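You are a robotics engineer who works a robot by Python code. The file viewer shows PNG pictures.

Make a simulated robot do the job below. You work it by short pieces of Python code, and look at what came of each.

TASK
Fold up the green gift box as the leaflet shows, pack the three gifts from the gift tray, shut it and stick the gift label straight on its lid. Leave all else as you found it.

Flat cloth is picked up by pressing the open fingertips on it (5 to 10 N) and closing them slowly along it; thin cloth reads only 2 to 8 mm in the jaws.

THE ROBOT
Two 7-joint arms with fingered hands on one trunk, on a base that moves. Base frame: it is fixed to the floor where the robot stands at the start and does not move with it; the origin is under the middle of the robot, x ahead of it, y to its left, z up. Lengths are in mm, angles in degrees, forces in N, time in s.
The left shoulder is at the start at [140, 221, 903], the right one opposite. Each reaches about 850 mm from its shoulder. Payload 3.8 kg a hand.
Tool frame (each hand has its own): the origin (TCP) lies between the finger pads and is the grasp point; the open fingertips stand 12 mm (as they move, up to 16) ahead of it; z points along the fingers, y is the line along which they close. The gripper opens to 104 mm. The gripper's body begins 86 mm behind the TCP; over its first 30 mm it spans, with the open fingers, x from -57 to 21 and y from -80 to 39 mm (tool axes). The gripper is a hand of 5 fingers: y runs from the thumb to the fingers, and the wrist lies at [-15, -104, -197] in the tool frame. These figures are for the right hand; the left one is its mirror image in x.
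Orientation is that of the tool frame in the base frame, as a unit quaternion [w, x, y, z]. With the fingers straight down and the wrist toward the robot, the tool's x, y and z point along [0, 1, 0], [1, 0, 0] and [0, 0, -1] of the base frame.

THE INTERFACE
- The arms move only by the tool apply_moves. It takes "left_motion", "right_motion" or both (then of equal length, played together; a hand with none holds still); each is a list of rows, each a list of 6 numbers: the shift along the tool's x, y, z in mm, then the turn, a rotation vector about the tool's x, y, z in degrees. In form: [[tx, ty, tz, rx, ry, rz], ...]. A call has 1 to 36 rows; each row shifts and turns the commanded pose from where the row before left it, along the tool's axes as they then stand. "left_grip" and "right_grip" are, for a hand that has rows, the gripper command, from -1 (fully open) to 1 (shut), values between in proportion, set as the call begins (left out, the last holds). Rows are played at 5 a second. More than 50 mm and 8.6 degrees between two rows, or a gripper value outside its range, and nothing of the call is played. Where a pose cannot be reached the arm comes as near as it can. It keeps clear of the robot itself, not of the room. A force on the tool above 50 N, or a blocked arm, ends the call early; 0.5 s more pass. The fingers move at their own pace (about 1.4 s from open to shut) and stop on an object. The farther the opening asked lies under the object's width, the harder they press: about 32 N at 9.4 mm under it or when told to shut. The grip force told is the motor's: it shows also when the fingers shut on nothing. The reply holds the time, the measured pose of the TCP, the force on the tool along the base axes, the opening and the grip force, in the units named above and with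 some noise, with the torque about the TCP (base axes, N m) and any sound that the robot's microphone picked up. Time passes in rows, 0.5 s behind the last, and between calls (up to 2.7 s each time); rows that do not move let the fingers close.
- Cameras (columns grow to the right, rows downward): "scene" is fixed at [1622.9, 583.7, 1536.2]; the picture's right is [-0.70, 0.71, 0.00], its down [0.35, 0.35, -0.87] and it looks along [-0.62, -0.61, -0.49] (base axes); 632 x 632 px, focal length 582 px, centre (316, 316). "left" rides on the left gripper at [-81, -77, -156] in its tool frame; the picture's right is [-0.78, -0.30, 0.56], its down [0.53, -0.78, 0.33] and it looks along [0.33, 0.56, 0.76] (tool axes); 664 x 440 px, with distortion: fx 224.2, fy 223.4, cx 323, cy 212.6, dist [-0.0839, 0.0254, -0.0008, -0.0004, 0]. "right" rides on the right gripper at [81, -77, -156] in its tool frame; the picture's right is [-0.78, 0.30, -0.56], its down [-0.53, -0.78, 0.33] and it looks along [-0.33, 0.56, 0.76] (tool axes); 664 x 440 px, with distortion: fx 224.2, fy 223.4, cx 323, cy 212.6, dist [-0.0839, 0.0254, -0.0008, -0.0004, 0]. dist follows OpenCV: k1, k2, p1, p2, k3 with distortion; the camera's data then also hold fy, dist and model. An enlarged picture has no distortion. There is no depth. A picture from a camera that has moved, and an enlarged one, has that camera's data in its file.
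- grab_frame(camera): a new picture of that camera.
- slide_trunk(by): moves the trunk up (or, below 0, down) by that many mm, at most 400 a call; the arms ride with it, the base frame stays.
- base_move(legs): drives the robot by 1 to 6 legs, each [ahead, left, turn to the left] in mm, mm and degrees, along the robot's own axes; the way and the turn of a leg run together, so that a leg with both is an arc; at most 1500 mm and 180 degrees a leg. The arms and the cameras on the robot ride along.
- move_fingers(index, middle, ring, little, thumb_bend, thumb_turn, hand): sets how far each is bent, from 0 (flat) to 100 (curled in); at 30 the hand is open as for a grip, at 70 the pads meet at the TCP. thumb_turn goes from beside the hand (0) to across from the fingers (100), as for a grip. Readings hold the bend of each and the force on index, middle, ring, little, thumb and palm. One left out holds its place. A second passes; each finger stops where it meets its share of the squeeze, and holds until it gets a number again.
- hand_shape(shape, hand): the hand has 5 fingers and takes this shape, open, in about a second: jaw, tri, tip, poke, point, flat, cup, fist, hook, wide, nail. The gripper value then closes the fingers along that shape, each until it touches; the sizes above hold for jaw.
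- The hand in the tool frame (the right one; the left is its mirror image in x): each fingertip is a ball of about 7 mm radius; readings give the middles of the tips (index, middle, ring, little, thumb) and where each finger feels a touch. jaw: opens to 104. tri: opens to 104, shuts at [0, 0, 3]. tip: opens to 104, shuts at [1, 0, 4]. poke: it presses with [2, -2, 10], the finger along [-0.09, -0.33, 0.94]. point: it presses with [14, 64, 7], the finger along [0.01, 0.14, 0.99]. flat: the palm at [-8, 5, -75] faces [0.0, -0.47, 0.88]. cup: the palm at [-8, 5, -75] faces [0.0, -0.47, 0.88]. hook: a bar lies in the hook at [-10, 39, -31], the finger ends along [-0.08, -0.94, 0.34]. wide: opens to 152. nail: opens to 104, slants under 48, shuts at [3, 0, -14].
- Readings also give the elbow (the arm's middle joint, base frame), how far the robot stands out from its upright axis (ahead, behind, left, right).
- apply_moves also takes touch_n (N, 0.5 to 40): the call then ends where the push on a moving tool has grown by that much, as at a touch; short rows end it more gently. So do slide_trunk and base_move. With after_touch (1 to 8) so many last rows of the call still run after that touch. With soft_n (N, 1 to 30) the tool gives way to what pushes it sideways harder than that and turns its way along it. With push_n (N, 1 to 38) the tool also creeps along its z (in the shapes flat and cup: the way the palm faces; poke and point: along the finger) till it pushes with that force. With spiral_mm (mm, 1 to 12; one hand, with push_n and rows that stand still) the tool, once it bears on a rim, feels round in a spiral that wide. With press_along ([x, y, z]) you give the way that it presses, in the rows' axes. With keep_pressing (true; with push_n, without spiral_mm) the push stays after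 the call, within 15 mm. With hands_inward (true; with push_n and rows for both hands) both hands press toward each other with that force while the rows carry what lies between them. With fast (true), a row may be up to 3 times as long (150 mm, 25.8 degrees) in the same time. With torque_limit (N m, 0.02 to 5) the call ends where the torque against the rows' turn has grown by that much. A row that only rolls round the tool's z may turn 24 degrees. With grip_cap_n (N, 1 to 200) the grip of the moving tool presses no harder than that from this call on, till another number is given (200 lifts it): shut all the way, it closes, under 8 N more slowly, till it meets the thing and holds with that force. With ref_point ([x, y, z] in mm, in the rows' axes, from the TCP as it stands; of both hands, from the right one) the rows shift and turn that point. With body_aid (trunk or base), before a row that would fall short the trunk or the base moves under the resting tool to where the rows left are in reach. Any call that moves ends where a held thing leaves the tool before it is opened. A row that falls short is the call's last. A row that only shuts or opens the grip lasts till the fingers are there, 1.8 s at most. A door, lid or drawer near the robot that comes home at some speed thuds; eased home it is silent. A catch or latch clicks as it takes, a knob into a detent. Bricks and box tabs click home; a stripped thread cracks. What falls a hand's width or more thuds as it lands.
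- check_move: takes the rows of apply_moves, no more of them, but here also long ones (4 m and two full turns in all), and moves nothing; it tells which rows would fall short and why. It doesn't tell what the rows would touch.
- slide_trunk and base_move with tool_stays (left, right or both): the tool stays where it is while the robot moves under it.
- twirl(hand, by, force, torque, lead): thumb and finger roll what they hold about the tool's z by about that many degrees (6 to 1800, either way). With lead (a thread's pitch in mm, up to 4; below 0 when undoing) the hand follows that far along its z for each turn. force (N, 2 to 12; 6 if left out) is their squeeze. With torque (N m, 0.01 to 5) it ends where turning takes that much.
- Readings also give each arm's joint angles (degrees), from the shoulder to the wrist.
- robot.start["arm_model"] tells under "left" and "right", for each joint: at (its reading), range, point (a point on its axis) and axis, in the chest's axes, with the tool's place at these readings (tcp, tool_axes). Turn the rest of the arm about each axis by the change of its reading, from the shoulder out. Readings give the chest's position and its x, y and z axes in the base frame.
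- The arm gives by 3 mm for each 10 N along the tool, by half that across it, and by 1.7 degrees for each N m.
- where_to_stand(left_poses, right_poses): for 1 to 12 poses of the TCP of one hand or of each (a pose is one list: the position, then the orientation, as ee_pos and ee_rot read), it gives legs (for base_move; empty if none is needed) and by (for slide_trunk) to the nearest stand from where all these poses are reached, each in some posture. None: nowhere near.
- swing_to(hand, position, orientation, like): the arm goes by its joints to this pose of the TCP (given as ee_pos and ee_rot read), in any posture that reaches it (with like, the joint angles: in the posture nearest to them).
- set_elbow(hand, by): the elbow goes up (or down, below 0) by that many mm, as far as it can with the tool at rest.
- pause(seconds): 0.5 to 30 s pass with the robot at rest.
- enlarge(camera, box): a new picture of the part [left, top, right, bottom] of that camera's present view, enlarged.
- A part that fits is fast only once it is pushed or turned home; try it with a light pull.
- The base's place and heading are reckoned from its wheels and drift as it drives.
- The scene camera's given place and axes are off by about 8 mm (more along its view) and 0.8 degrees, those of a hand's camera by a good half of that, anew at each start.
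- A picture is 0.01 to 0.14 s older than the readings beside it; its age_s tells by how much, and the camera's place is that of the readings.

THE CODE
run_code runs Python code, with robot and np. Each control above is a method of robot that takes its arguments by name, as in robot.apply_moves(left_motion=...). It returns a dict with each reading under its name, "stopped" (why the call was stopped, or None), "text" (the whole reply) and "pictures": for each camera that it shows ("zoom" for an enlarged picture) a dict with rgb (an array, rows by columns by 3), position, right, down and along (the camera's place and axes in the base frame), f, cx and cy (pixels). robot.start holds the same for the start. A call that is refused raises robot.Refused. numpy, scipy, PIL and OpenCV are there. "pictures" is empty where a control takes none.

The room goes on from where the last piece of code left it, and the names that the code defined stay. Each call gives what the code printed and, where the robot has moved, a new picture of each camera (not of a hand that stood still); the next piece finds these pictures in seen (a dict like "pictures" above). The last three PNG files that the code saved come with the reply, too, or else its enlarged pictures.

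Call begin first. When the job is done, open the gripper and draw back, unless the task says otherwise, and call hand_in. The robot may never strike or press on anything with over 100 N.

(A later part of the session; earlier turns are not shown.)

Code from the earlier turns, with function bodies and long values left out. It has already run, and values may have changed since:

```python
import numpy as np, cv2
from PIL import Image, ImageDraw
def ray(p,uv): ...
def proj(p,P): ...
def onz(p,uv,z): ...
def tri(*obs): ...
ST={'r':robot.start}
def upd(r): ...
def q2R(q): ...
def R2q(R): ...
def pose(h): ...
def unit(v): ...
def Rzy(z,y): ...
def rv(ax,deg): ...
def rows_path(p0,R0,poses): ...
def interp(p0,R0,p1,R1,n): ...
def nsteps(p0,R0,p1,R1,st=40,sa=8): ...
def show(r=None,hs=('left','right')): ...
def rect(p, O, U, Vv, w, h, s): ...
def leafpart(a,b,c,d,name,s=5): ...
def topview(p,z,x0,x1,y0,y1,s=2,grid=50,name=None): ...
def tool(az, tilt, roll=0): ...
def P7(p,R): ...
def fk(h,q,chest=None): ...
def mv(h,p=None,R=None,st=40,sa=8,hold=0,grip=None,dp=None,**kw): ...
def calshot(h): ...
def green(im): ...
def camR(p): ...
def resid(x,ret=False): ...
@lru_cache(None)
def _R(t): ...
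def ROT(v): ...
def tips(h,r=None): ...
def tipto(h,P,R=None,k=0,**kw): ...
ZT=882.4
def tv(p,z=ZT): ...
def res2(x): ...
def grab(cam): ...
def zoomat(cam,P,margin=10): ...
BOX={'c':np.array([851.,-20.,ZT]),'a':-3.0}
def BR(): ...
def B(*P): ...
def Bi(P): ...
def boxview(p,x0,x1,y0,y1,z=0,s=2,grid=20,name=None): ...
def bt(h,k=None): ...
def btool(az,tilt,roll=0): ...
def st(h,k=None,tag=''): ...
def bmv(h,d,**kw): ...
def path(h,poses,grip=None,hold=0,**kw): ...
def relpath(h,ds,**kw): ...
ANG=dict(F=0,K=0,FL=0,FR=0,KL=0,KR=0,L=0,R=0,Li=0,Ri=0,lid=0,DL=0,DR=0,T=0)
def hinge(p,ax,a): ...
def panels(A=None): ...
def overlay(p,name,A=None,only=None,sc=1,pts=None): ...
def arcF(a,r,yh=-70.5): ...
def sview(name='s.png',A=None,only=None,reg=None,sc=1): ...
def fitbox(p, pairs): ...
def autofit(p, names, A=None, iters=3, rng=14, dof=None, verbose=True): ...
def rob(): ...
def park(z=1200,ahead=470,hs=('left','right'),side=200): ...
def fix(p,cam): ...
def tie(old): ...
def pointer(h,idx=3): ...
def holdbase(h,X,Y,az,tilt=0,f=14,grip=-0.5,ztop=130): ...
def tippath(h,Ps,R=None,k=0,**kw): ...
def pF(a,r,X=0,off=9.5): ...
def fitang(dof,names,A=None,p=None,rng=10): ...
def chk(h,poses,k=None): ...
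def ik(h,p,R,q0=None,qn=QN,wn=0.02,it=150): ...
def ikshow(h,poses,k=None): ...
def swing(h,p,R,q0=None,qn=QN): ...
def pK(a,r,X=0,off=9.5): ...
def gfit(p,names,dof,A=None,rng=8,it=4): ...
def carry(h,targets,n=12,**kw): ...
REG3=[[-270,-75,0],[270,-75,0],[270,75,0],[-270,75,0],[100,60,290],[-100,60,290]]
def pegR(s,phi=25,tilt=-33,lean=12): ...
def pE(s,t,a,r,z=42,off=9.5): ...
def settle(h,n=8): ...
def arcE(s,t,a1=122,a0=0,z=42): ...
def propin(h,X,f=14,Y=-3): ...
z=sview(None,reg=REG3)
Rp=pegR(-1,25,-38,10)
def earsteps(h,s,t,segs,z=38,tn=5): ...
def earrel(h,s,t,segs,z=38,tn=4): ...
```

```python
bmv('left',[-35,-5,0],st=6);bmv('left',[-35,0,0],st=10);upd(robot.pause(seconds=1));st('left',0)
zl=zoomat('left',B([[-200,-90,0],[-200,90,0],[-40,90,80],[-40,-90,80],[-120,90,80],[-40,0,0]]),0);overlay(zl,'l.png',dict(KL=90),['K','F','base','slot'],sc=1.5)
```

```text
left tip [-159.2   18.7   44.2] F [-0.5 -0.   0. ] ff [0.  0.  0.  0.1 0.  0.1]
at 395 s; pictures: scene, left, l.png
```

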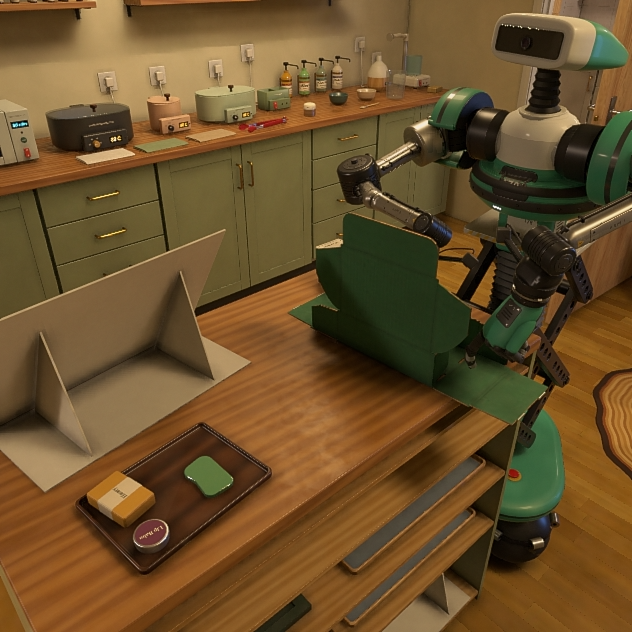

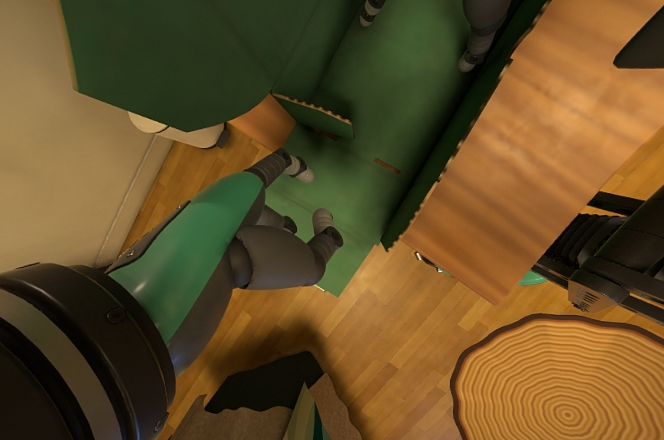

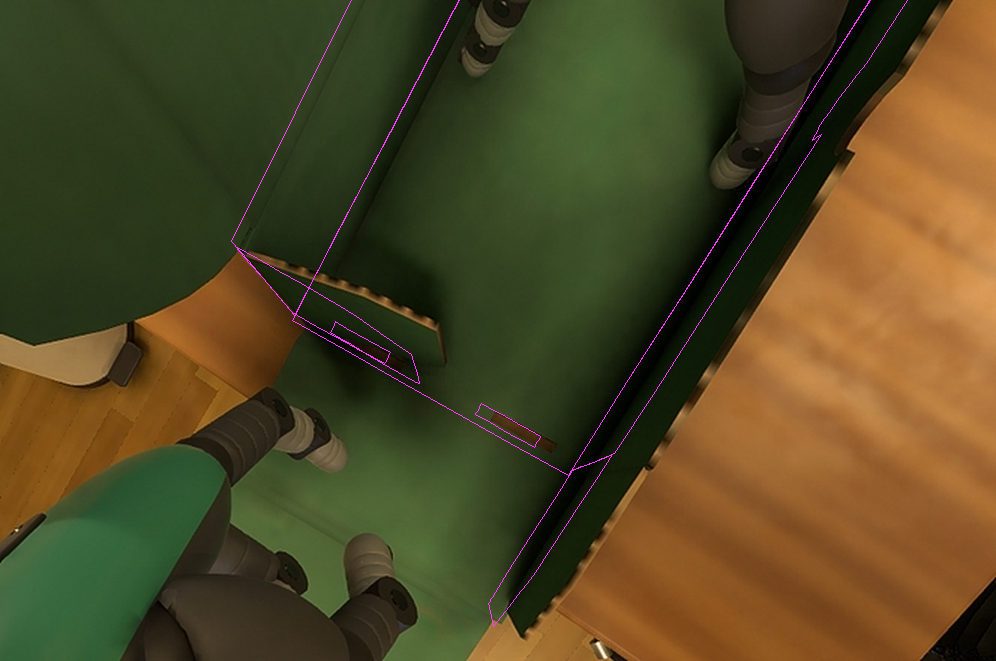

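```python
ANG['KL']=100
z=sview(None,reg=REG3);gfit(z,['R','Ri','KR','DR','T','Li','L','K','FL'],['K','lid','F'],dict(K=94,lid=2),rng=10,it=5)
bmv('left',[-50,0,60],st=20);tipto('left',B(-200,-105,100),Rp,st=25);tipto('left',B(-174,-100,36),Rp,st=15);st('left',0)
earsteps('left',-1,-1,[(-6,20),(20,40)],z=34)
earrel('left',-1,-1,[(40,60),(60,80),(80,100),(100,116)],z=34);st('right')
overlay(grab('left'),'l.png',dict(FL=118),['K','F','base','slot'],sc=1.5)
```

```text
fit [834.   30.9 -91.2  83.3 -49.5  91.3] n 162 med 1.02
 left tip [-175.2 -101.1   34.2] F [-0.2 -1.   0.1] ff [0.  0.  0.1 0.1 0.  0. ]  
20 left tip [-170.4  -69.1   34.5] F [-1.3 -3.2  0.9] ff [3.2 0.  0.1 0.1 0.  0. ] stopped in row 6 (left hand): the force on the tool changed by as much as was asked; the c 
60 left tip [-167.   -64.9   36.2] F [-2.6 -2.6  1. ] ff [3.5 0.1 0.1 0.1 0.  0. ] stopped in row 4 (left hand): the force on the tool changed by as much as was asked; the c 
 right tip [[13.7, 59.8, 8.4], [15.3, -54.1, 7.2]] F [ 0.8  1.2 13.8] ff [0.  9.8 0.1 0.1 6.1 0. ] stopped in row 4 (left hand): the force on the tool changed by as much as was asked; the c
at 409 s; pictures: scene, left, l.png
```

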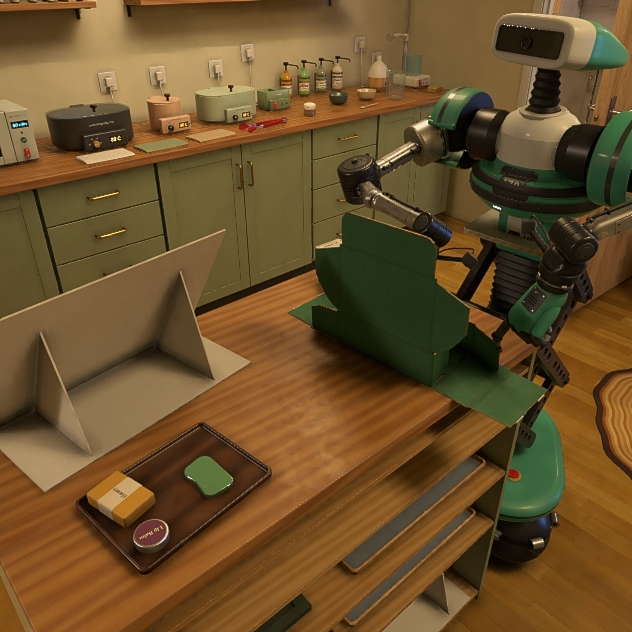

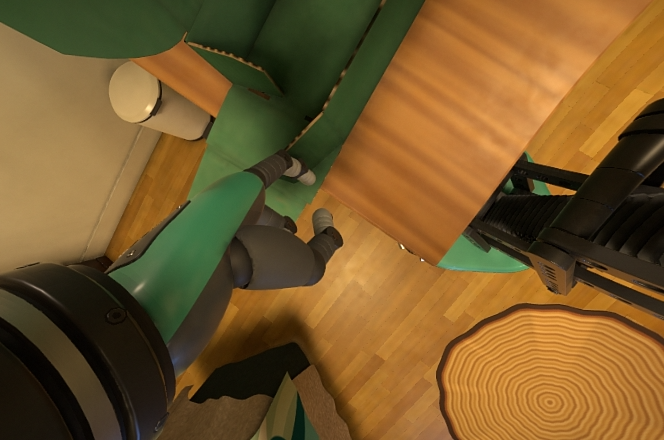

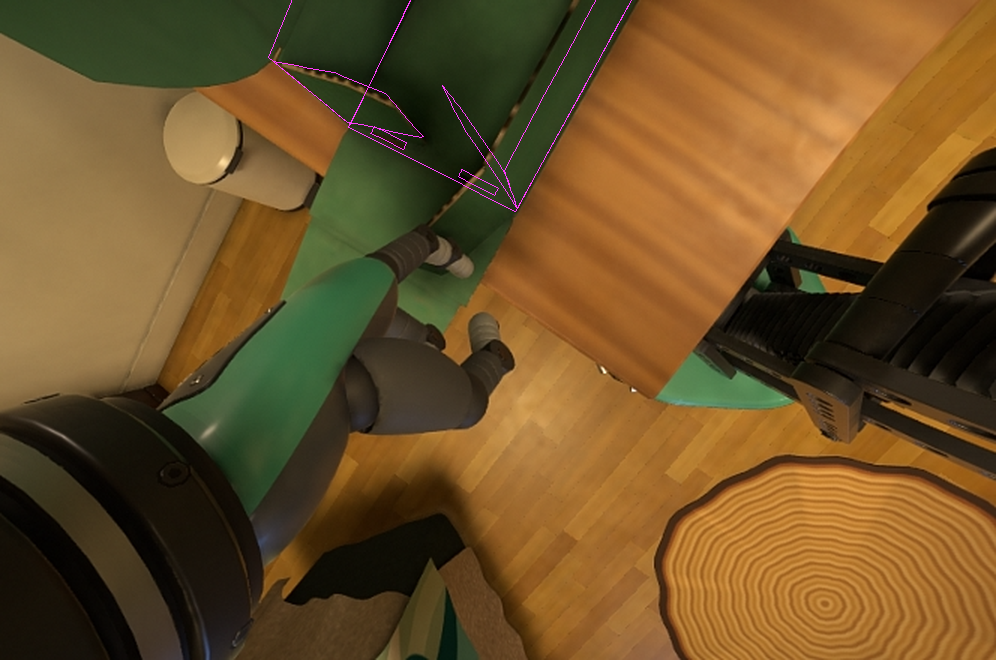

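```python
bmv('left',[-12,-40,0],st=10);upd(robot.pause(seconds=1));st('left',0)
ANG.update(K=95,lid=2,F=91,T=0)
z=sview(None,reg=REG3);autofit(z,['R','Ri','Li','L'],iters=4,rng=8);autofit(z,['R','Ri','Li','L','KR','DR','T','FL'],dof=['K','lid','F'],iters=4,rng=6);overlay(z,'s.png')
overlay(grab('left'),'l.png',None,['K','F','base','slot'],sc=1.5)
```

```text
left tip [-176.   -98.7   35.4] F [ 0.2 -0.2 -0.1] ff [0.1 0.1 0.  0.  0.  0.1]  
fit [833.   28.7 -92.1] n 87 med 0.44
fit [833.2  28.  -92.1  41.3  -0.9  97.6] n 170 med 0.54
at 416 s; pictures: scene, left, s.png, l.png
```

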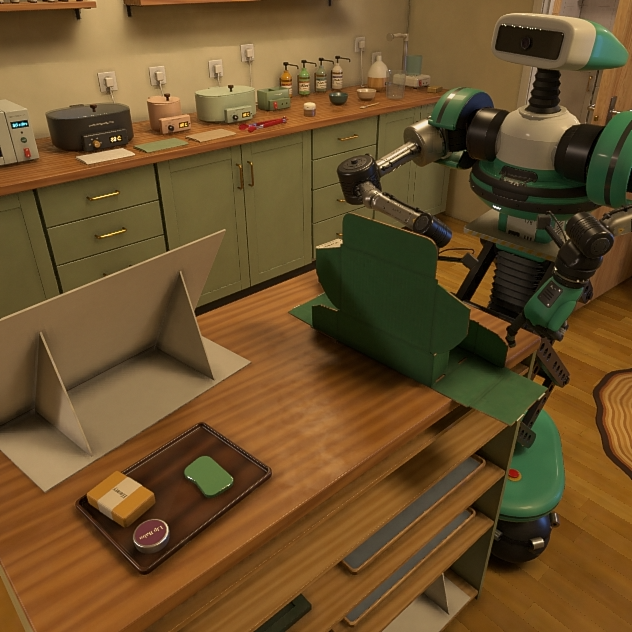

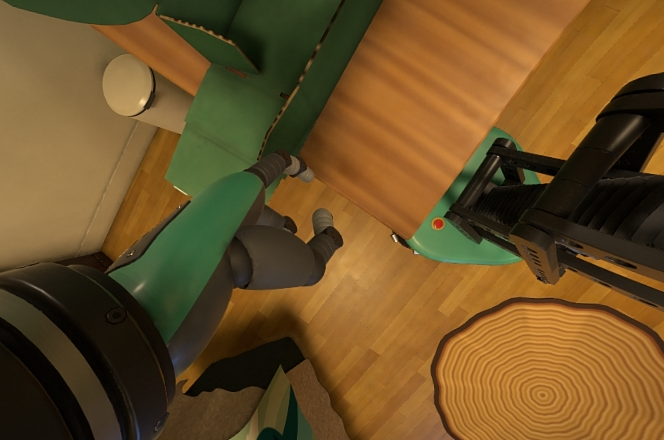

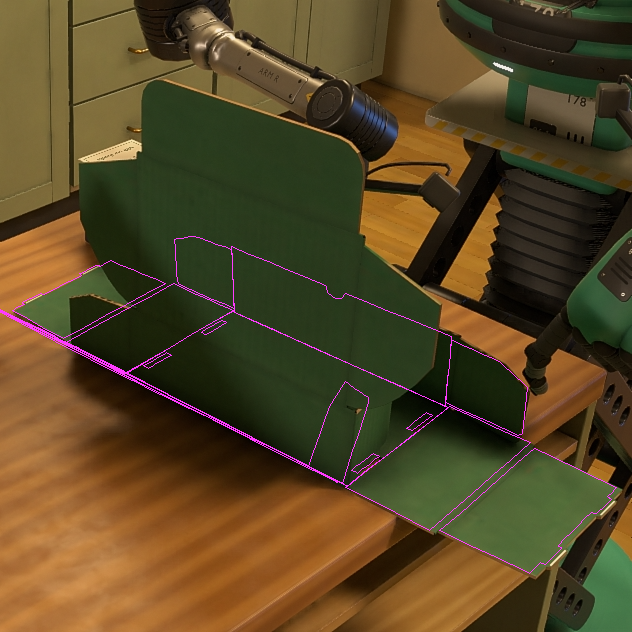

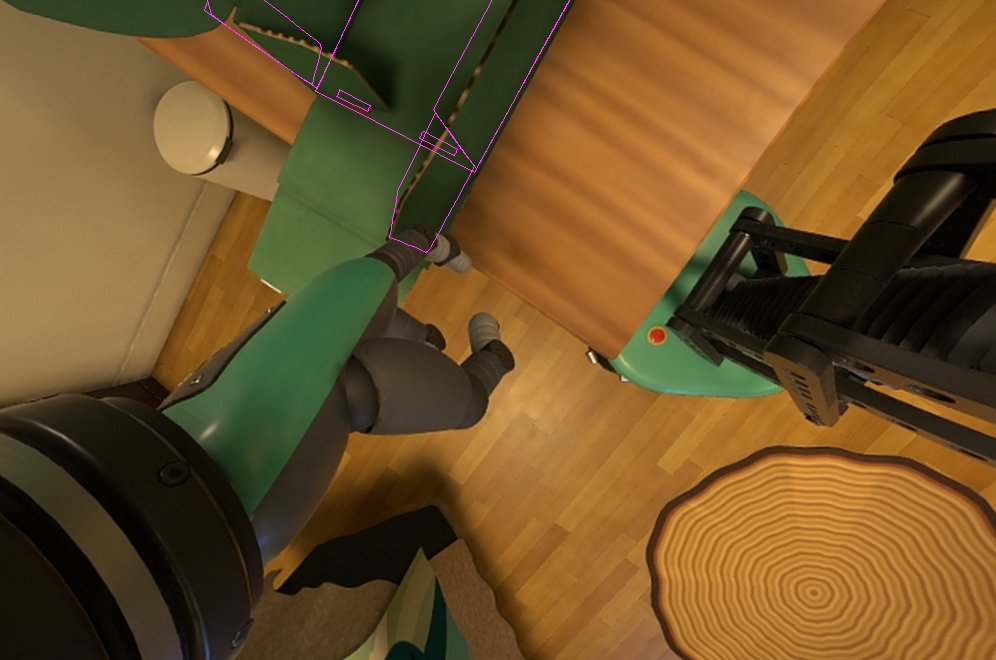

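```python
ANG.update(K=95,lid=4,F=91,T=0,FL=12)
Rq=pegR(-1,55,-15,0)
chk('left',[((-180,-105,40),Rq),((-175,-95,13),Rq),(pE(-1,-1,60,54,13),Rq),(pE(-1,-1,122,50,13),Rq)],k=0)
tipto('left',B(-180,-105,40),Rq,st=15);tipto('left',B(-173,-90,13),Rq,st=10);st('left',0);print(ST['r']['left_joint angles'])
earsteps('left',-1,-1,[(0,20),(20,40)],z=13)
if not ST['r']['stopped']:earrel('left',-1,-1,[(40,60),(60,80),(80,100),(100,116)],z=13)
st('right')
overlay(grab('left'),'l.png',dict(FL=118),['K','F','base','slot'],sc=1.5)
```

```text
every row is in reach
 left tip [-170.9  -88.3   15.1] F [ 0.  -0.1 -0.9] ff [0.1 0.1 0.  0.1 0.  0. ]  
[-43.2, 108.5, 33.0, 116.6, 100.9, -48.2, -19.3]
20 left tip [-170.3  -65.    11.8] F [-0.6 -0.4  0.5] ff [1. 0. 0. 0. 0. 0.]  
40 left tip [-161.8  -47.2   12.4] F [-0.4 -1.7  0.3] ff [1.2 0.1 0.1 0.1 0.  0. ]  
60 left tip [-149.1  -33.4   10.9] F [-1.7 -2.   0.2] ff [1.6 0.  0.  0.1 0.  0.1]  
80 left tip [-131.7  -24.    10.8] F [-0.8 -0.4 -0.4] ff [0.8 0.  0.1 0.  0.1 0.1]  
100 left tip [-114.6  -21.7   12. ] F [-0.9  0.4 -0.5] ff [0.8 0.1 0.1 0.  0.  0. ]  
116 left tip [-100.2  -24.3   11.2] F [-1.4  0.2  0.8] ff [0.9 0.1 0.  0.  0.1 0. ]  
 right tip [[9.6, 59.4, 8.7], [14.8, -55.2, 7.4]] F [ 0.6  0.5 13.5] ff [ 0.1 12.2  0.   0.   1.4  0. ]
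at 431 s; pictures: scene, left, l.png
```

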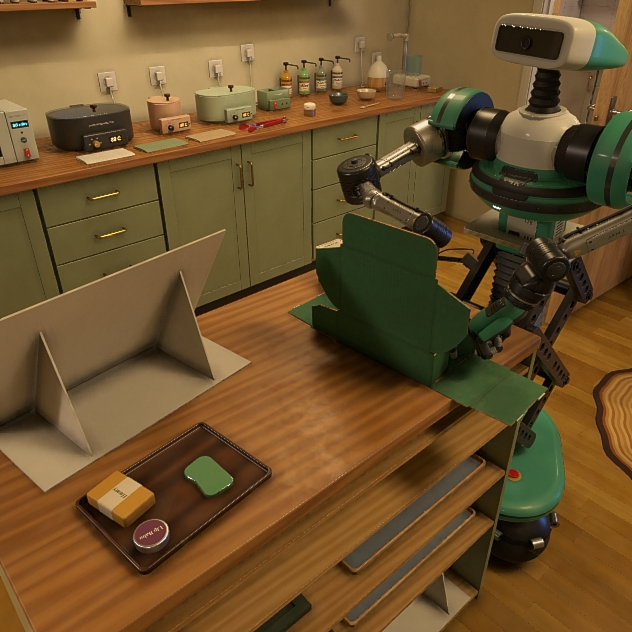

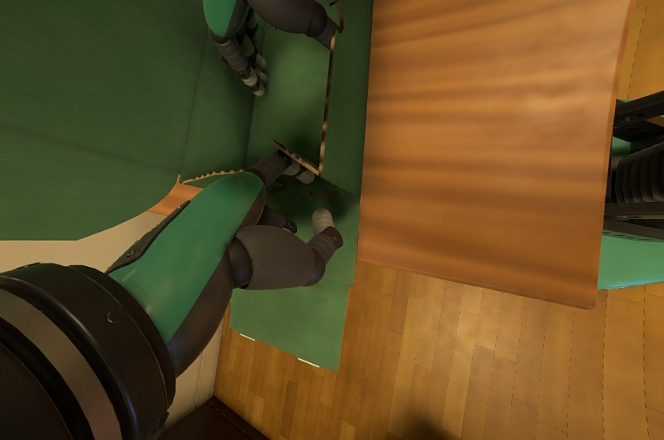

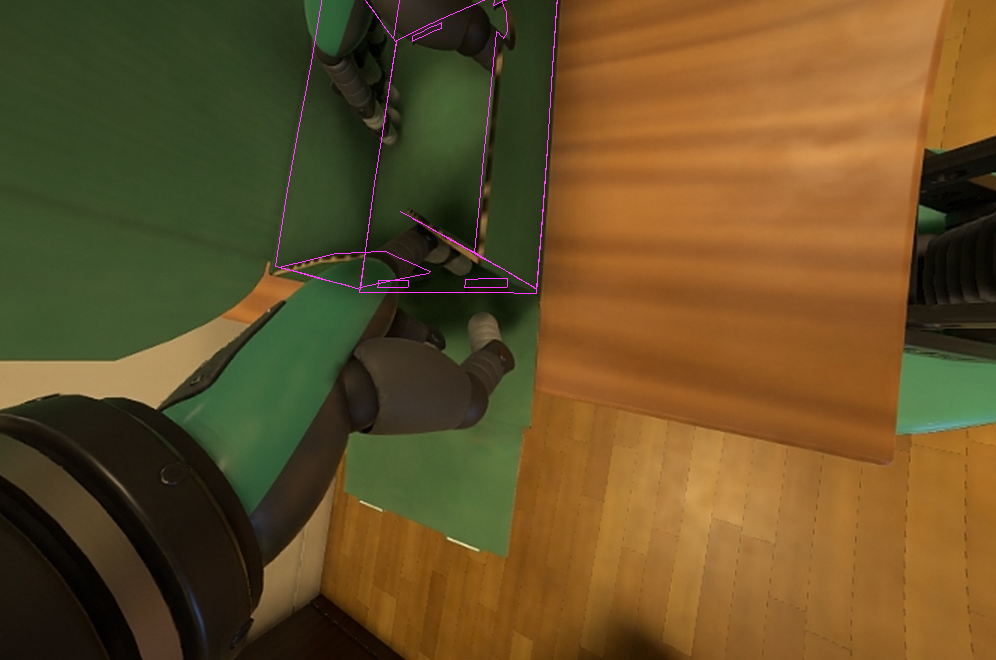

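```python
earrel('left',-1,-1,[(116,120)],z=13);upd(robot.pause(seconds=1))
bmv('left',[-40,3,5],st=6);bmv('left',[-40,0,60],st=15)
tipto('left',B(-185,35,110),Rp,st=25);upd(robot.pause(seconds=1))
zl=zoomat('left',B([[-160,-90,0],[-160,90,0],[-40,90,80],[-40,-90,80],[-140,90,80],[-140,-90,80],[-40,0,0]]),0);overlay(zl,'l.png',dict(KL=95,FL=90),['K','F','base','slot'],sc=1.5)
```

```text
120 left tip [-97.  -25.   14.2] F [-0.7  0.3  0.5] ff [0.7 0.  0.  0.  0.  0. ]
at 443 s; pictures: scene, left, l.png
```

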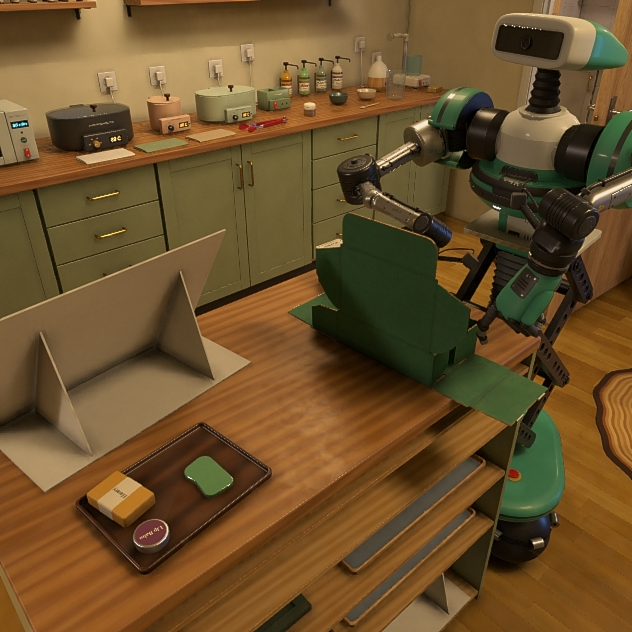

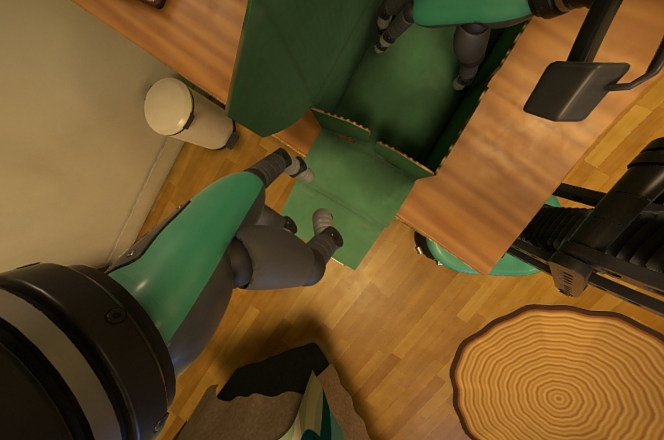

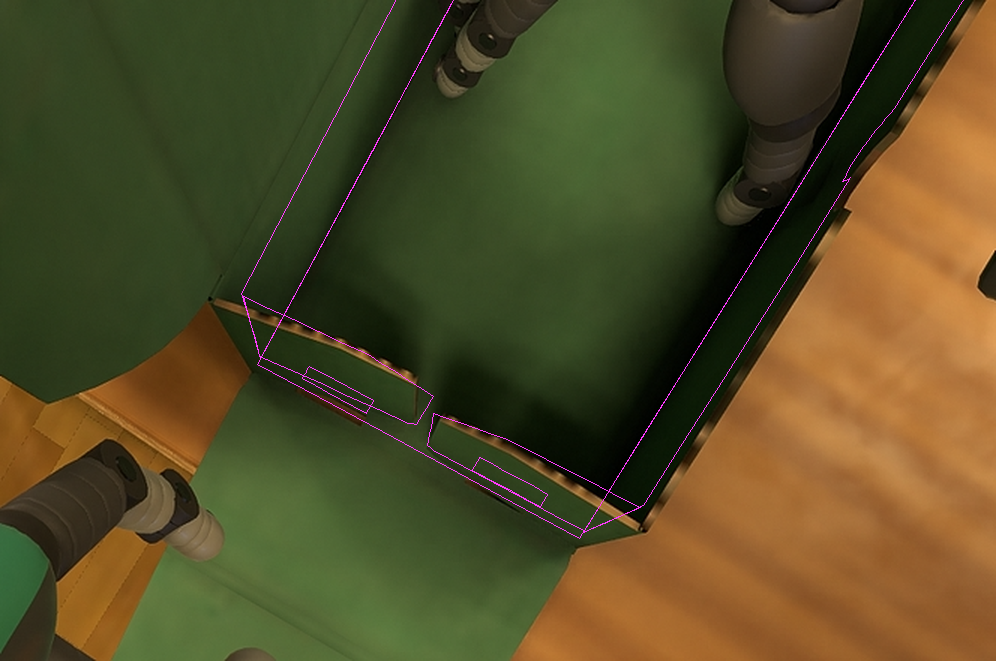

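```python
BOX['c']=B(-4,0,0)
def earback(h,s,t,a1,R,a0=118,z=42):
    tipto(h,B(pE(s,t,a0,50,105,-9.5)),R,st=25);tipto(h,B(pE(s,t,a0,50,z,-9.5)),R,st=12,touch_n=3);st(h,0)
    r=tippath(h,[pE(s,t,a,50,z,-9.5) for a in np.linspace(a0,a1,10)[1:]],touch_n=4);upd(robot.pause(seconds=1));st(h,0)
    p=grab(h)
    tippath(h,[pE(s,t,a,50,z,-9.5) for a in np.linspace(a1,112,6)[1:]]);bmv(h,[0,0,65],st=20);return p
p1=earback('left',-1,1,62,Rp,a0=116)
p2=earback('left',-1,-1,64,Rp,a0=112)
tipto('left',B(-185,35,110),Rp,st=25);upd(robot.pause(seconds=1))
zl=zoomat('left',B([[-160,-90,0],[-160,90,0],[-40,90,80],[-40,-90,80],[-140,90,80],[-140,-90,80],[-40,0,0]]),0);overlay(zl,'l.png',dict(KL=90,FL=90,K=91,F=88),['K','F','base','slot'],sc=1.5)
Image.fromarray(np.hstack([np.array(overlay(p1,None,dict(KL=62,FL=96,K=91,F=88),['K','F']))[:,150:550],np.array(overlay(p2,None,dict(KL=90,FL=64,K=91,F=88),['K','F']))[:,150:550]])).save('m.png')
```

```text
left tip [-80.5  30.7  39.6] F [-0.8 -0.   0.1] ff [0.  0.  0.  0.  0.1 0. ]  
 left tip [-127.4   24.5   43.4] F [-0.2 -0.8 -0.1] ff [0.4 0.  0.1 0.  0.  0.1]  
 left tip [-84.4 -29.9  42.5] F [-0.4 -1.1  0. ] ff [0.  0.  0.1 0.  0.  0. ]  
 left tip [-125.3  -23.3   45.1] F [-0.2 -0.3 -0.4] ff [0.3 0.  0.1 0.  0.  0.1]
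at 473 s; pictures: scene, left, l.png, m.png
```

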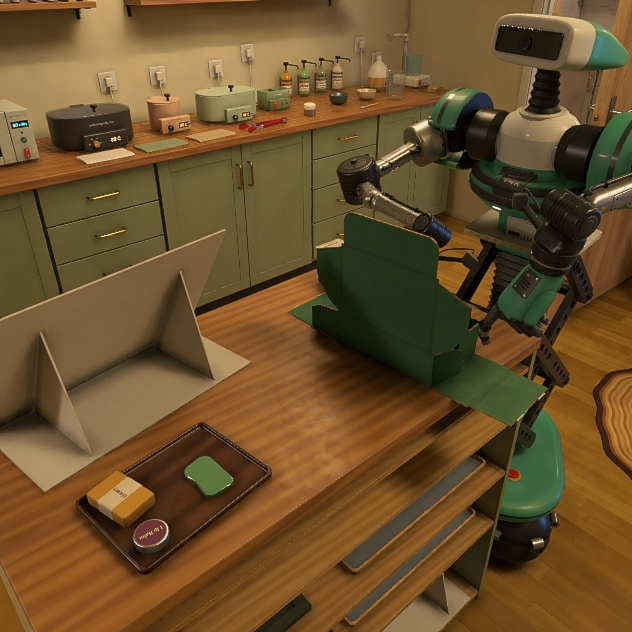

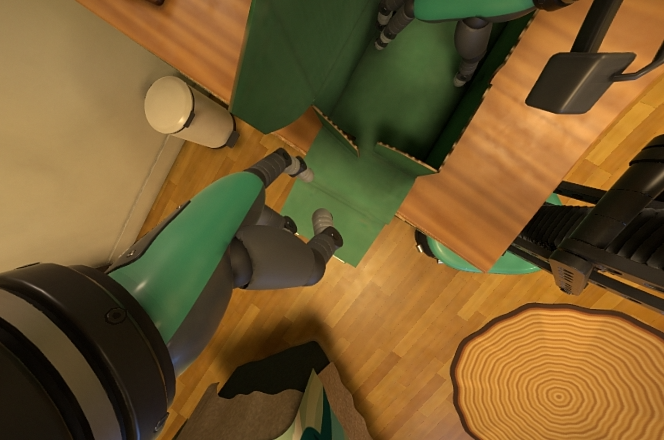

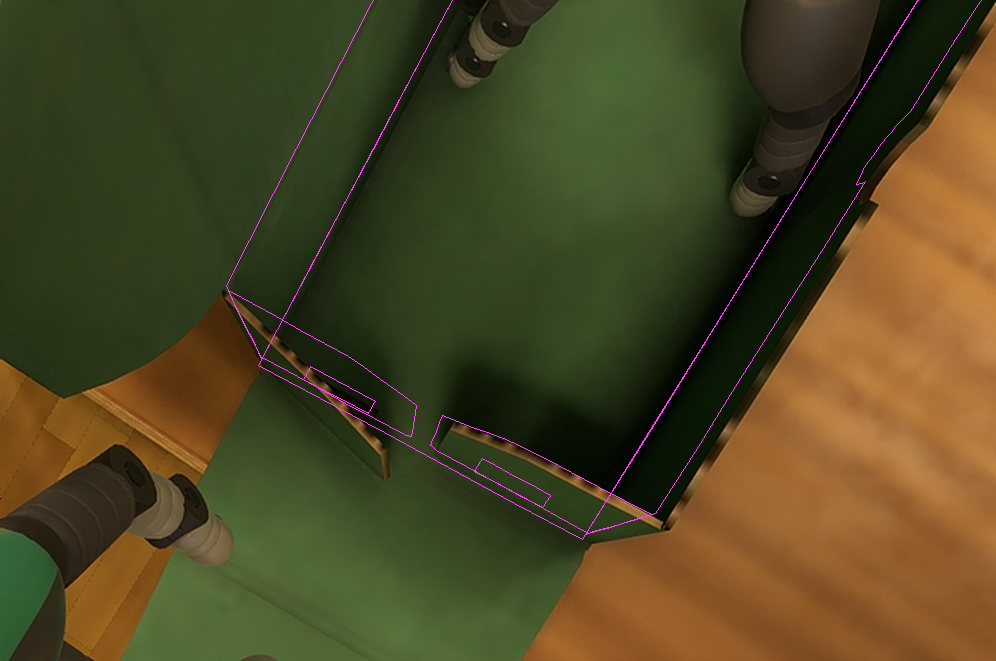

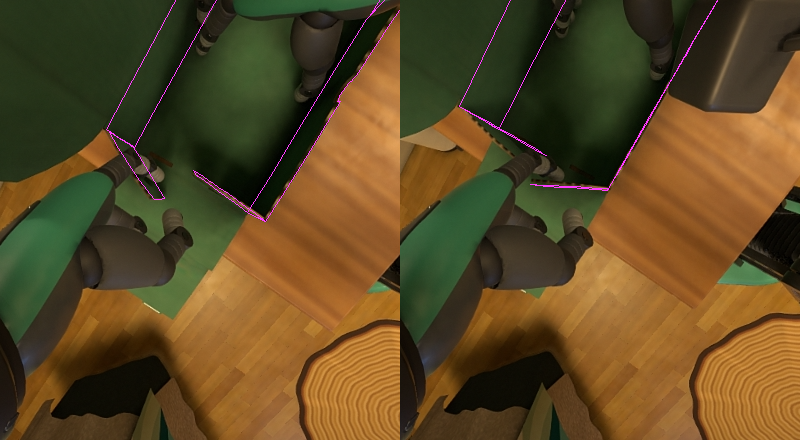

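```python
tipto('left',B(pE(-1,1,55,52,100)),Rp,st=25);tipto('left',B(pE(-1,1,55,52,40)),Rp,st=12,touch_n=3);st('left',0)
tippath('left',[pE(-1,1,a,51,40) for a in np.linspace(60,110,9)],touch_n=5);upd(robot.pause(seconds=1));st('left',0)
bmv('left',[-35,-5,0],st=8);tipto('left',B(-185,35,110),Rp,st=25);upd(robot.pause(seconds=1))
zl=zoomat('left',B([[-160,-90,0],[-160,90,0],[-40,90,80],[-40,-90,80],[-140,90,80],[-140,-90,80],[-40,0,0]]),0);overlay(zl,'l.png',dict(KL=90,FL=90,K=91,F=88),['K','F','base','slot'],sc=1)
```

```text
left tip [-151.5   38.2   38.2] F [ 0.  -0.3 -0.7] ff [0.  0.1 0.  0.  0.1 0. ]  
 left tip [-103.    20.6   37.8] F [-1.2  0.4 -0.5] ff [0.6 0.1 0.1 0.  0.  0. ]
at 489 s; pictures: scene, l.png
```

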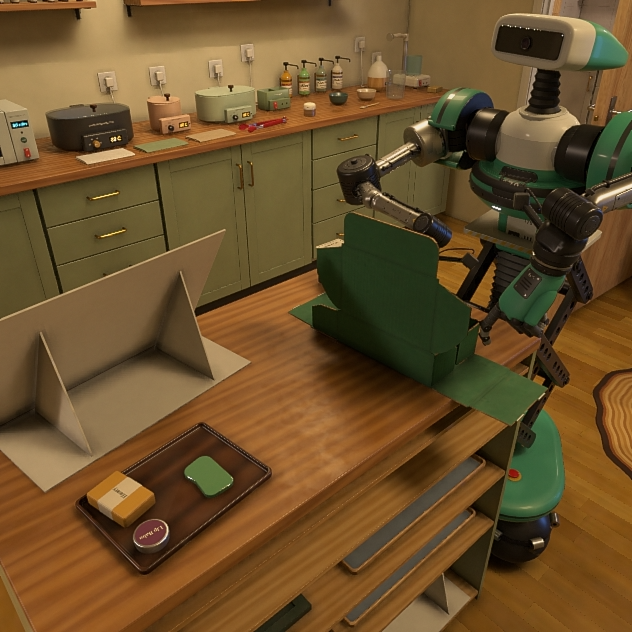

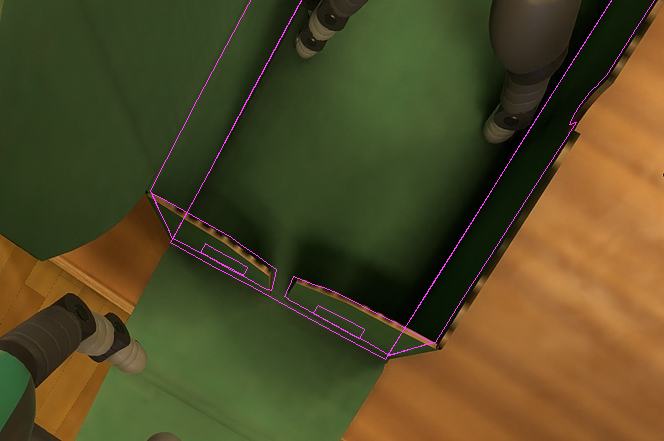

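```python
ANG.update(KL=89,FL=90,K=91,F=87,lid=2)
def propout(h):
    bmv(h,[0,0,10],st=4);mv(h,grip=-0.3,hold=3);bmv(h,[0,-5,130],st=25)
propout('right')
mv('right',B(200,-60,200),btool(110,-10));upd(robot.hand_shape(shape='fist',hand='right'))
mv('left',B(-260,-60,260),btool(70,0))
upd(robot.hand_shape(shape='jaw',hand='left'))
swing('left',B(-200,-70,260),btool(80,5),q0=[70,35,-45,95,60,-95,20])
upd(robot.move_fingers(hand='right',index=20));settle('right')
mv('left',B(-90,-40,230),btool(85,-10));upd(robot.pause(seconds=0.5))
zl=zoomat('left',B([[-120,-90,0],[-120,90,0],[270,90,0],[270,-90,0],[180,90,80],[180,-90,80]]),0)
autofit(zl,['R','Ri'],iters=4,rng=10);overlay(zl,'l.png',None,['K','F','base','slot','R'],sc=1.5)
```

```text
swing like [  55.   47.  -12.  125.   57. -108.   30.] 0.0 [ 532.  442. 1074.]
[-9.9, 110.6, 39.9, 124.2, 91.9, -63.3, 42.7] [423.5, 504.7, 1280.3] None
right [[8.4, 72.2, -4.1], [-10.0, -7.3, -57.4], [-25.0, -10.2, -62.8], [-36.9, -8.6, -67.4], [19.1, 18.4, -19.6]] [19.0, 100.0, 100.0, 100.0, 87.0, 86.0]
fit [841.2  31.4 -93.4] n 46 med 0.89
at 515 s; pictures: scene, right, left, l.png
```

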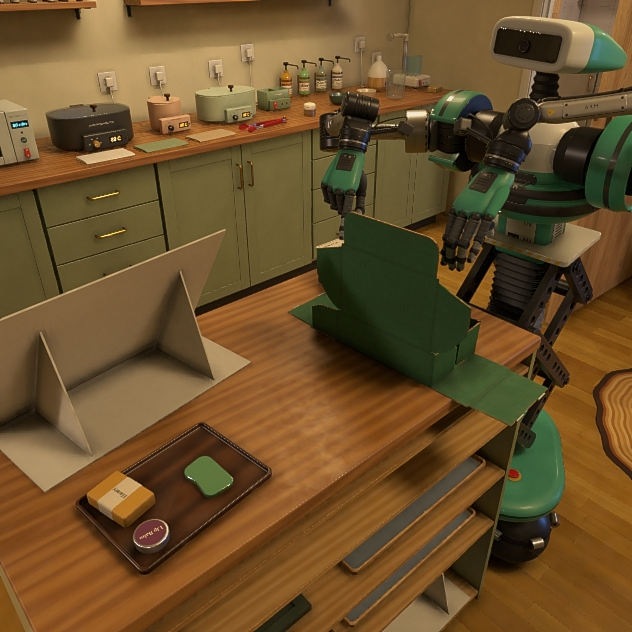

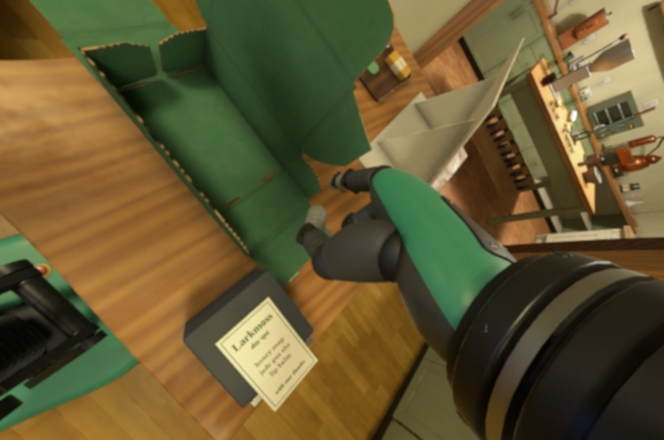

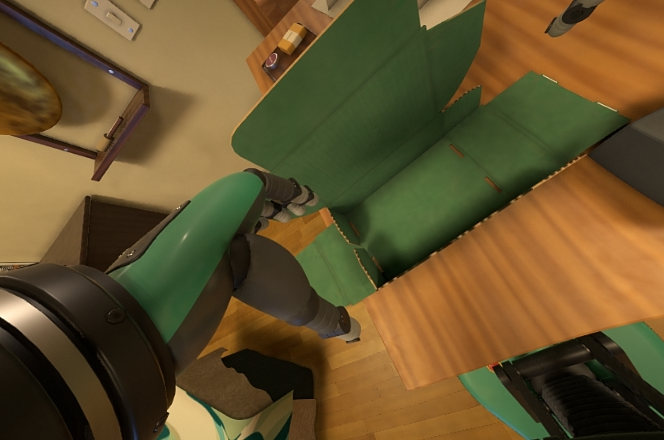

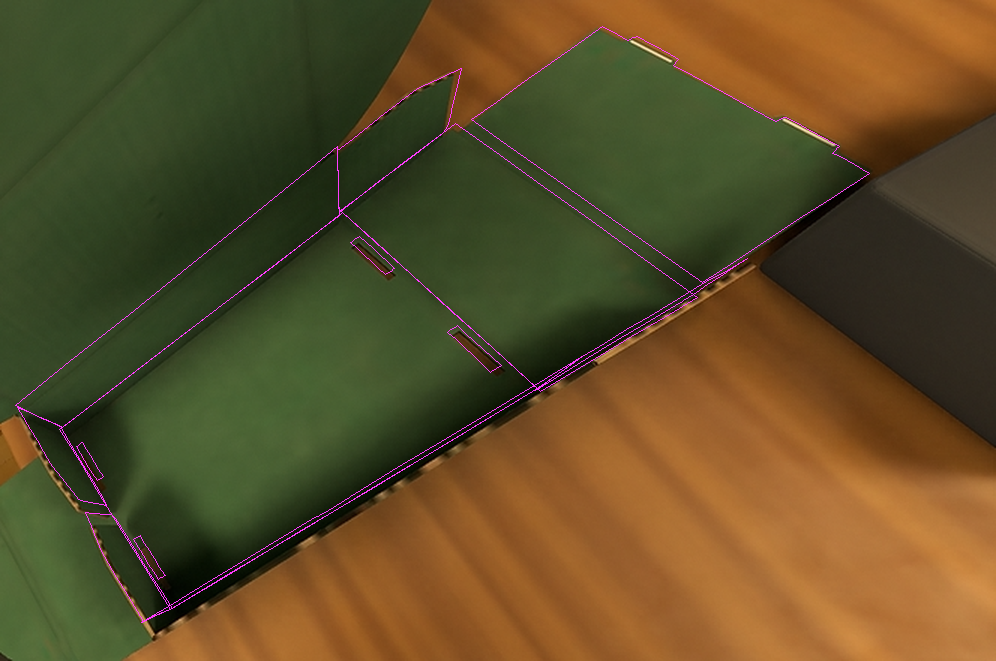

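```python
BOX['c']=np.array([837.,32.,ZT]);BOX['a']=-92.8
propin('left',-20,f=14,Y=0)
Rp=pegR(1,25,-38,10)
z=sview(None,reg=REG3);autofit(z,['R','Ri','Li','L'],iters=4,rng=8)
chk('right',[((215,20,150),Rp),((215,92,38),Rp),((174,90,38),Rp),(pE(1,1,60,55),Rp),(pE(1,1,115,50),Rp)],k=0);print(ST['r']['right_joint angles'])
```

```text
left tip [[-15.4, 40.8, 72.8], [-21.3, -40.5, 74.0]] F [-0.9 -0.2  0.1] ff [0.1 0.  0.  0.  0.1 0. ]  
 left tip [[-14.4, 59.0, 73.2], [-22.0, -59.4, 76.4]] F [ 0.3 -0.1 -0.3] ff [0.  0.2 0.1 0.  0.  0. ]  
 left tip [[-18.0, 56.4, 55.2], [-25.4, -62.1, 57.8]] F [-0.4 -0.   0. ] ff [0.  0.  0.  0.  0.1 0. ]  
[609.2, 360.9, 1245.3]
fit [833.4  31.8 -92.1] n 96 med 0.5
every row is in reach
[88.7, 53.4, -63.3, 111.1, 78.2, -88.5, 32.8]
at 532 s; pictures: scene, left, 497_zoom.png
```

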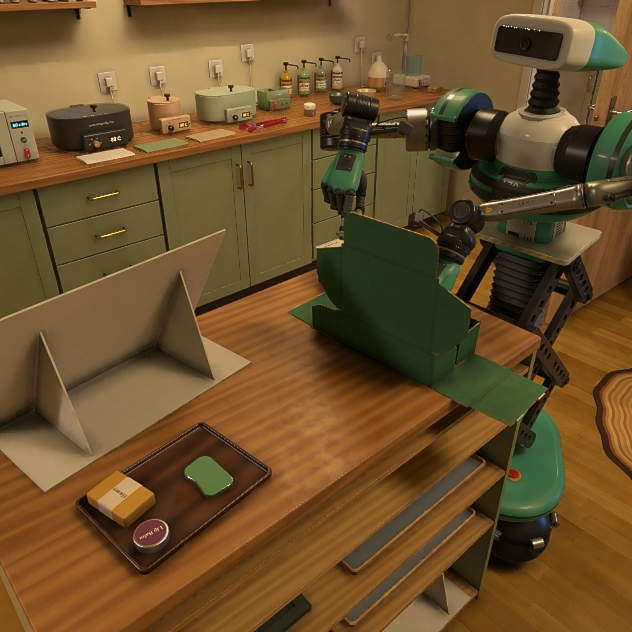

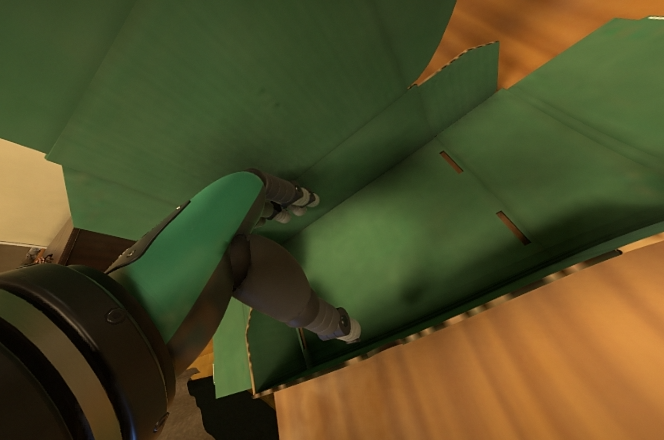

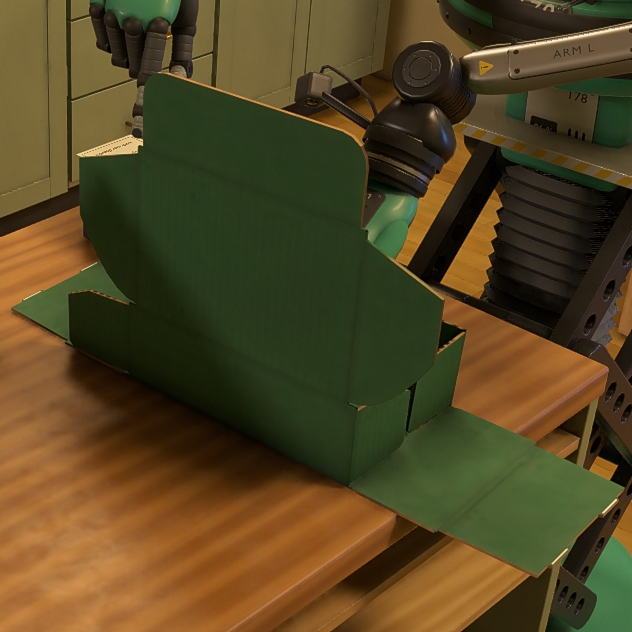

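```python
print(ST['r']['left_joint angles'])
mv('left',grip=-0.3,hold=3);bmv('left',[0,-10,80],st=25)
mv('left',[780,330,1200],tool(-10,10));print(ST['r']['left_joint angles'],pose('left')[0])
swing('left',np.array([800,330,1150.]),tool(-5,20),q0=[60,30,-35,85,60,-90,20])
```

```text
[-67.6, 146.7, 63.8, 106.6, 59.2, -61.9, 86.2]
[-28.9, 95.0, 68.3, 116.5, 88.6, -75.2, 26.7] [ 780.   328.9 1200.1]
swing like [  37.   41.   14.  127.   45. -100.   14.] 0.0 [ 496.  430. 1010.]
[12.9, 79.6, 20.0, 126.8, 66.4, -69.8, 33.8] [401.5, 528.5, 1144.0] None
at 542 s; pictures: scene, left
```

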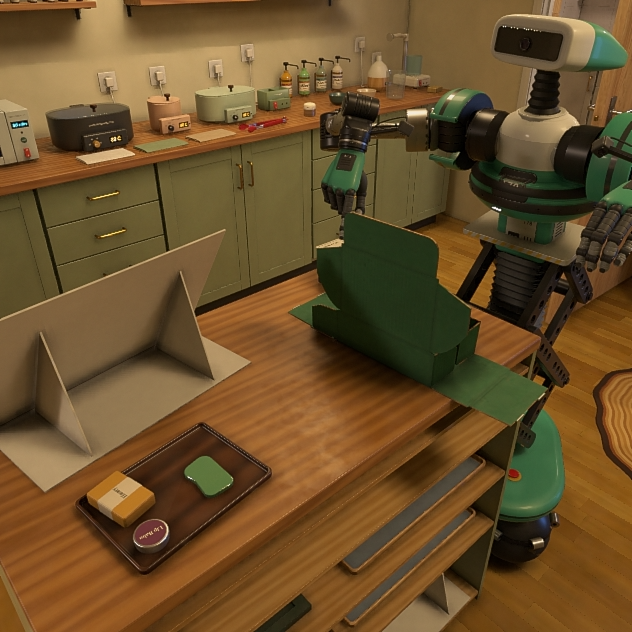

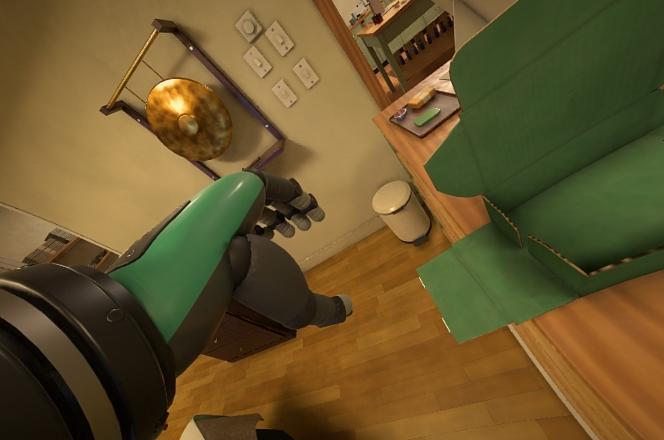

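```python
r=upd(robot.set_elbow(hand='left',by=-90));print(r['left_joint angles'],r['left_elbow'])
mv('left',B(-120,-30,190),btool(90,0));print(ST['r']['left_joint angles'],ST['r']['left_elbow'])
BOX['c']=np.array([835.,32.,ZT]);BOX['a']=-92.5
chk('left',[((-20,-10,130),btool(90,0)),((-20,0,10),btool(90,0))])
propin('left',-20,f=14,Y=-1);print(ST['r']['left_joint angles'])
```

```text
[30.9, 54.7, 12.7, 126.8, 53.7, -89.6, 22.1] [458.1, 477.6, 1049.7]
[62.9, 39.2, -36.4, 117.6, 44.2, -106.8, 47.5] [570.8, 401.6, 1076.5]
left hand would fall short: row 1, 2 (row 1: joint 4 at its end (1 is at the shoulder); short by 1058.0 mm and 1.0 degrees; no clear posture reaches the last pose from here; with body_aid the robot looks for a place from which the rows are in reach)
 left tip [[-16.2, 40.1, 17.9], [-22.7, -43.4, 17.9]] F [ 0.  -0.7  0. ] ff [0.  0.  0.1 0.  0.  0.1]  
 left tip [[-17.5, 56.7, 19.2], [-22.6, -60.4, 20.0]] F [ 0.2  0.2 -0.2] ff [0.  0.  0.1 0.  0.  0. ]  
 left tip [[-15.6, 55.9, 8.7], [-20.9, -61.3, 7.6]] F [-0.4 -1.8 13.8] ff [ 0.1 11.7  0.1  0.   2.   0.1]  
[559.9, 349.2, 1010.2]
[52.3, 28.8, -56.0, 104.9, 22.0, -85.4, 57.2]
at 560 s; pictures: scene, left
```

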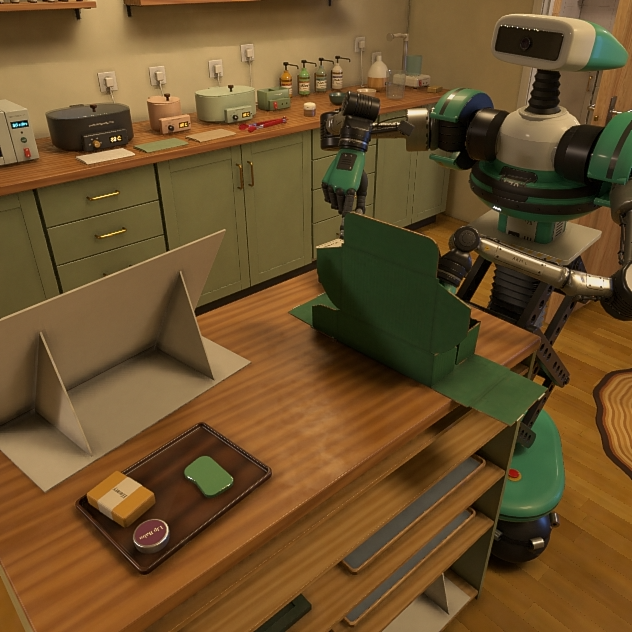

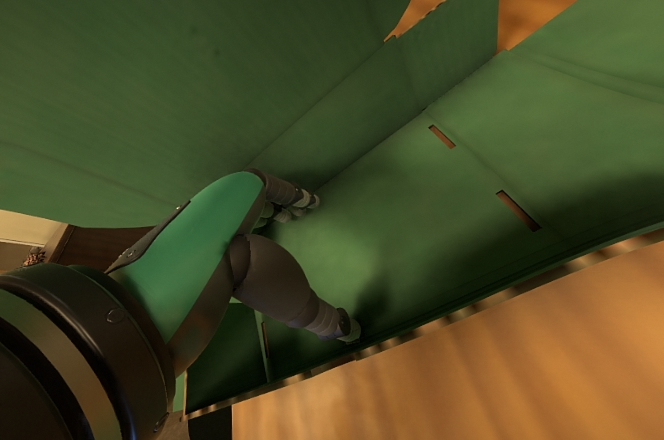

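```python
Rp=pegR(1,25,-38,10)
tipto('right',B(225,20,150),Rp);tipto('right',B(215,92,38),Rp,st=25);tipto('right',B(174,91,38),Rp,st=10);st('right',0);print(ST['r']['right_joint angles'],ST['r']['right_elbow'])
earsteps('right',1,1,[(0,20),(20,40)],z=38)
if not ST['r']['stopped']:earrel('right',1,1,[(40,60),(60,80),(80,100),(100,111)],z=38,tn=5)
upd(robot.pause(seconds=1));st('left')
overlay(grab('left'),'l.png',dict(KR=120),['K','F','base','slot'],sc=1.2)
```

```text
right tip [175.8  92.9  39.7] F [-0.5 -0.3  0.3] ff [0.  0.1 0.  0.  0.  0. ]  
[86.6, 23.6, -71.2, 49.9, 82.7, -92.7, -1.2] [592.6, -307.9, 1147.2]
20 right tip [169.4  62.   34.1] F [-0.1  1.6 -0.9] ff [1.2 0.  0.  0.1 0.  0. ]  
40 right tip [164.1  49.5  38.5] F [ 0.8  0.4 -0.3] ff [0.9 0.  0.1 0.1 0.1 0.1]  
60 right tip [145.7  25.3  38.7] F [ 0.8  0.6 -0.1] ff [0.8 0.  0.  0.1 0.  0. ]  
80 right tip [130.6  15.5  39.6] F [ 0.9  0.5 -0.4] ff [0.7 0.  0.1 0.  0.  0. ]  
100 right tip [111.6  13.3  39.7] F [-0.1 -0.1  0.9] ff [0.7 0.  0.1 0.  0.  0.1]  
111 right tip [102.3  14.7  40.7] F [ 0.9  0.8 -0.2] ff [0.6 0.  0.  0.1 0.1 0. ]  
 left tip [[-16.6, 57.4, 9.0], [-21.8, -56.9, 8.1]] F [-0.9 -1.7 13.4] ff [ 0.1 10.5  0.   0.1  3.4  0. ]
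at 579 s; pictures: scene, right, left, l.png
```

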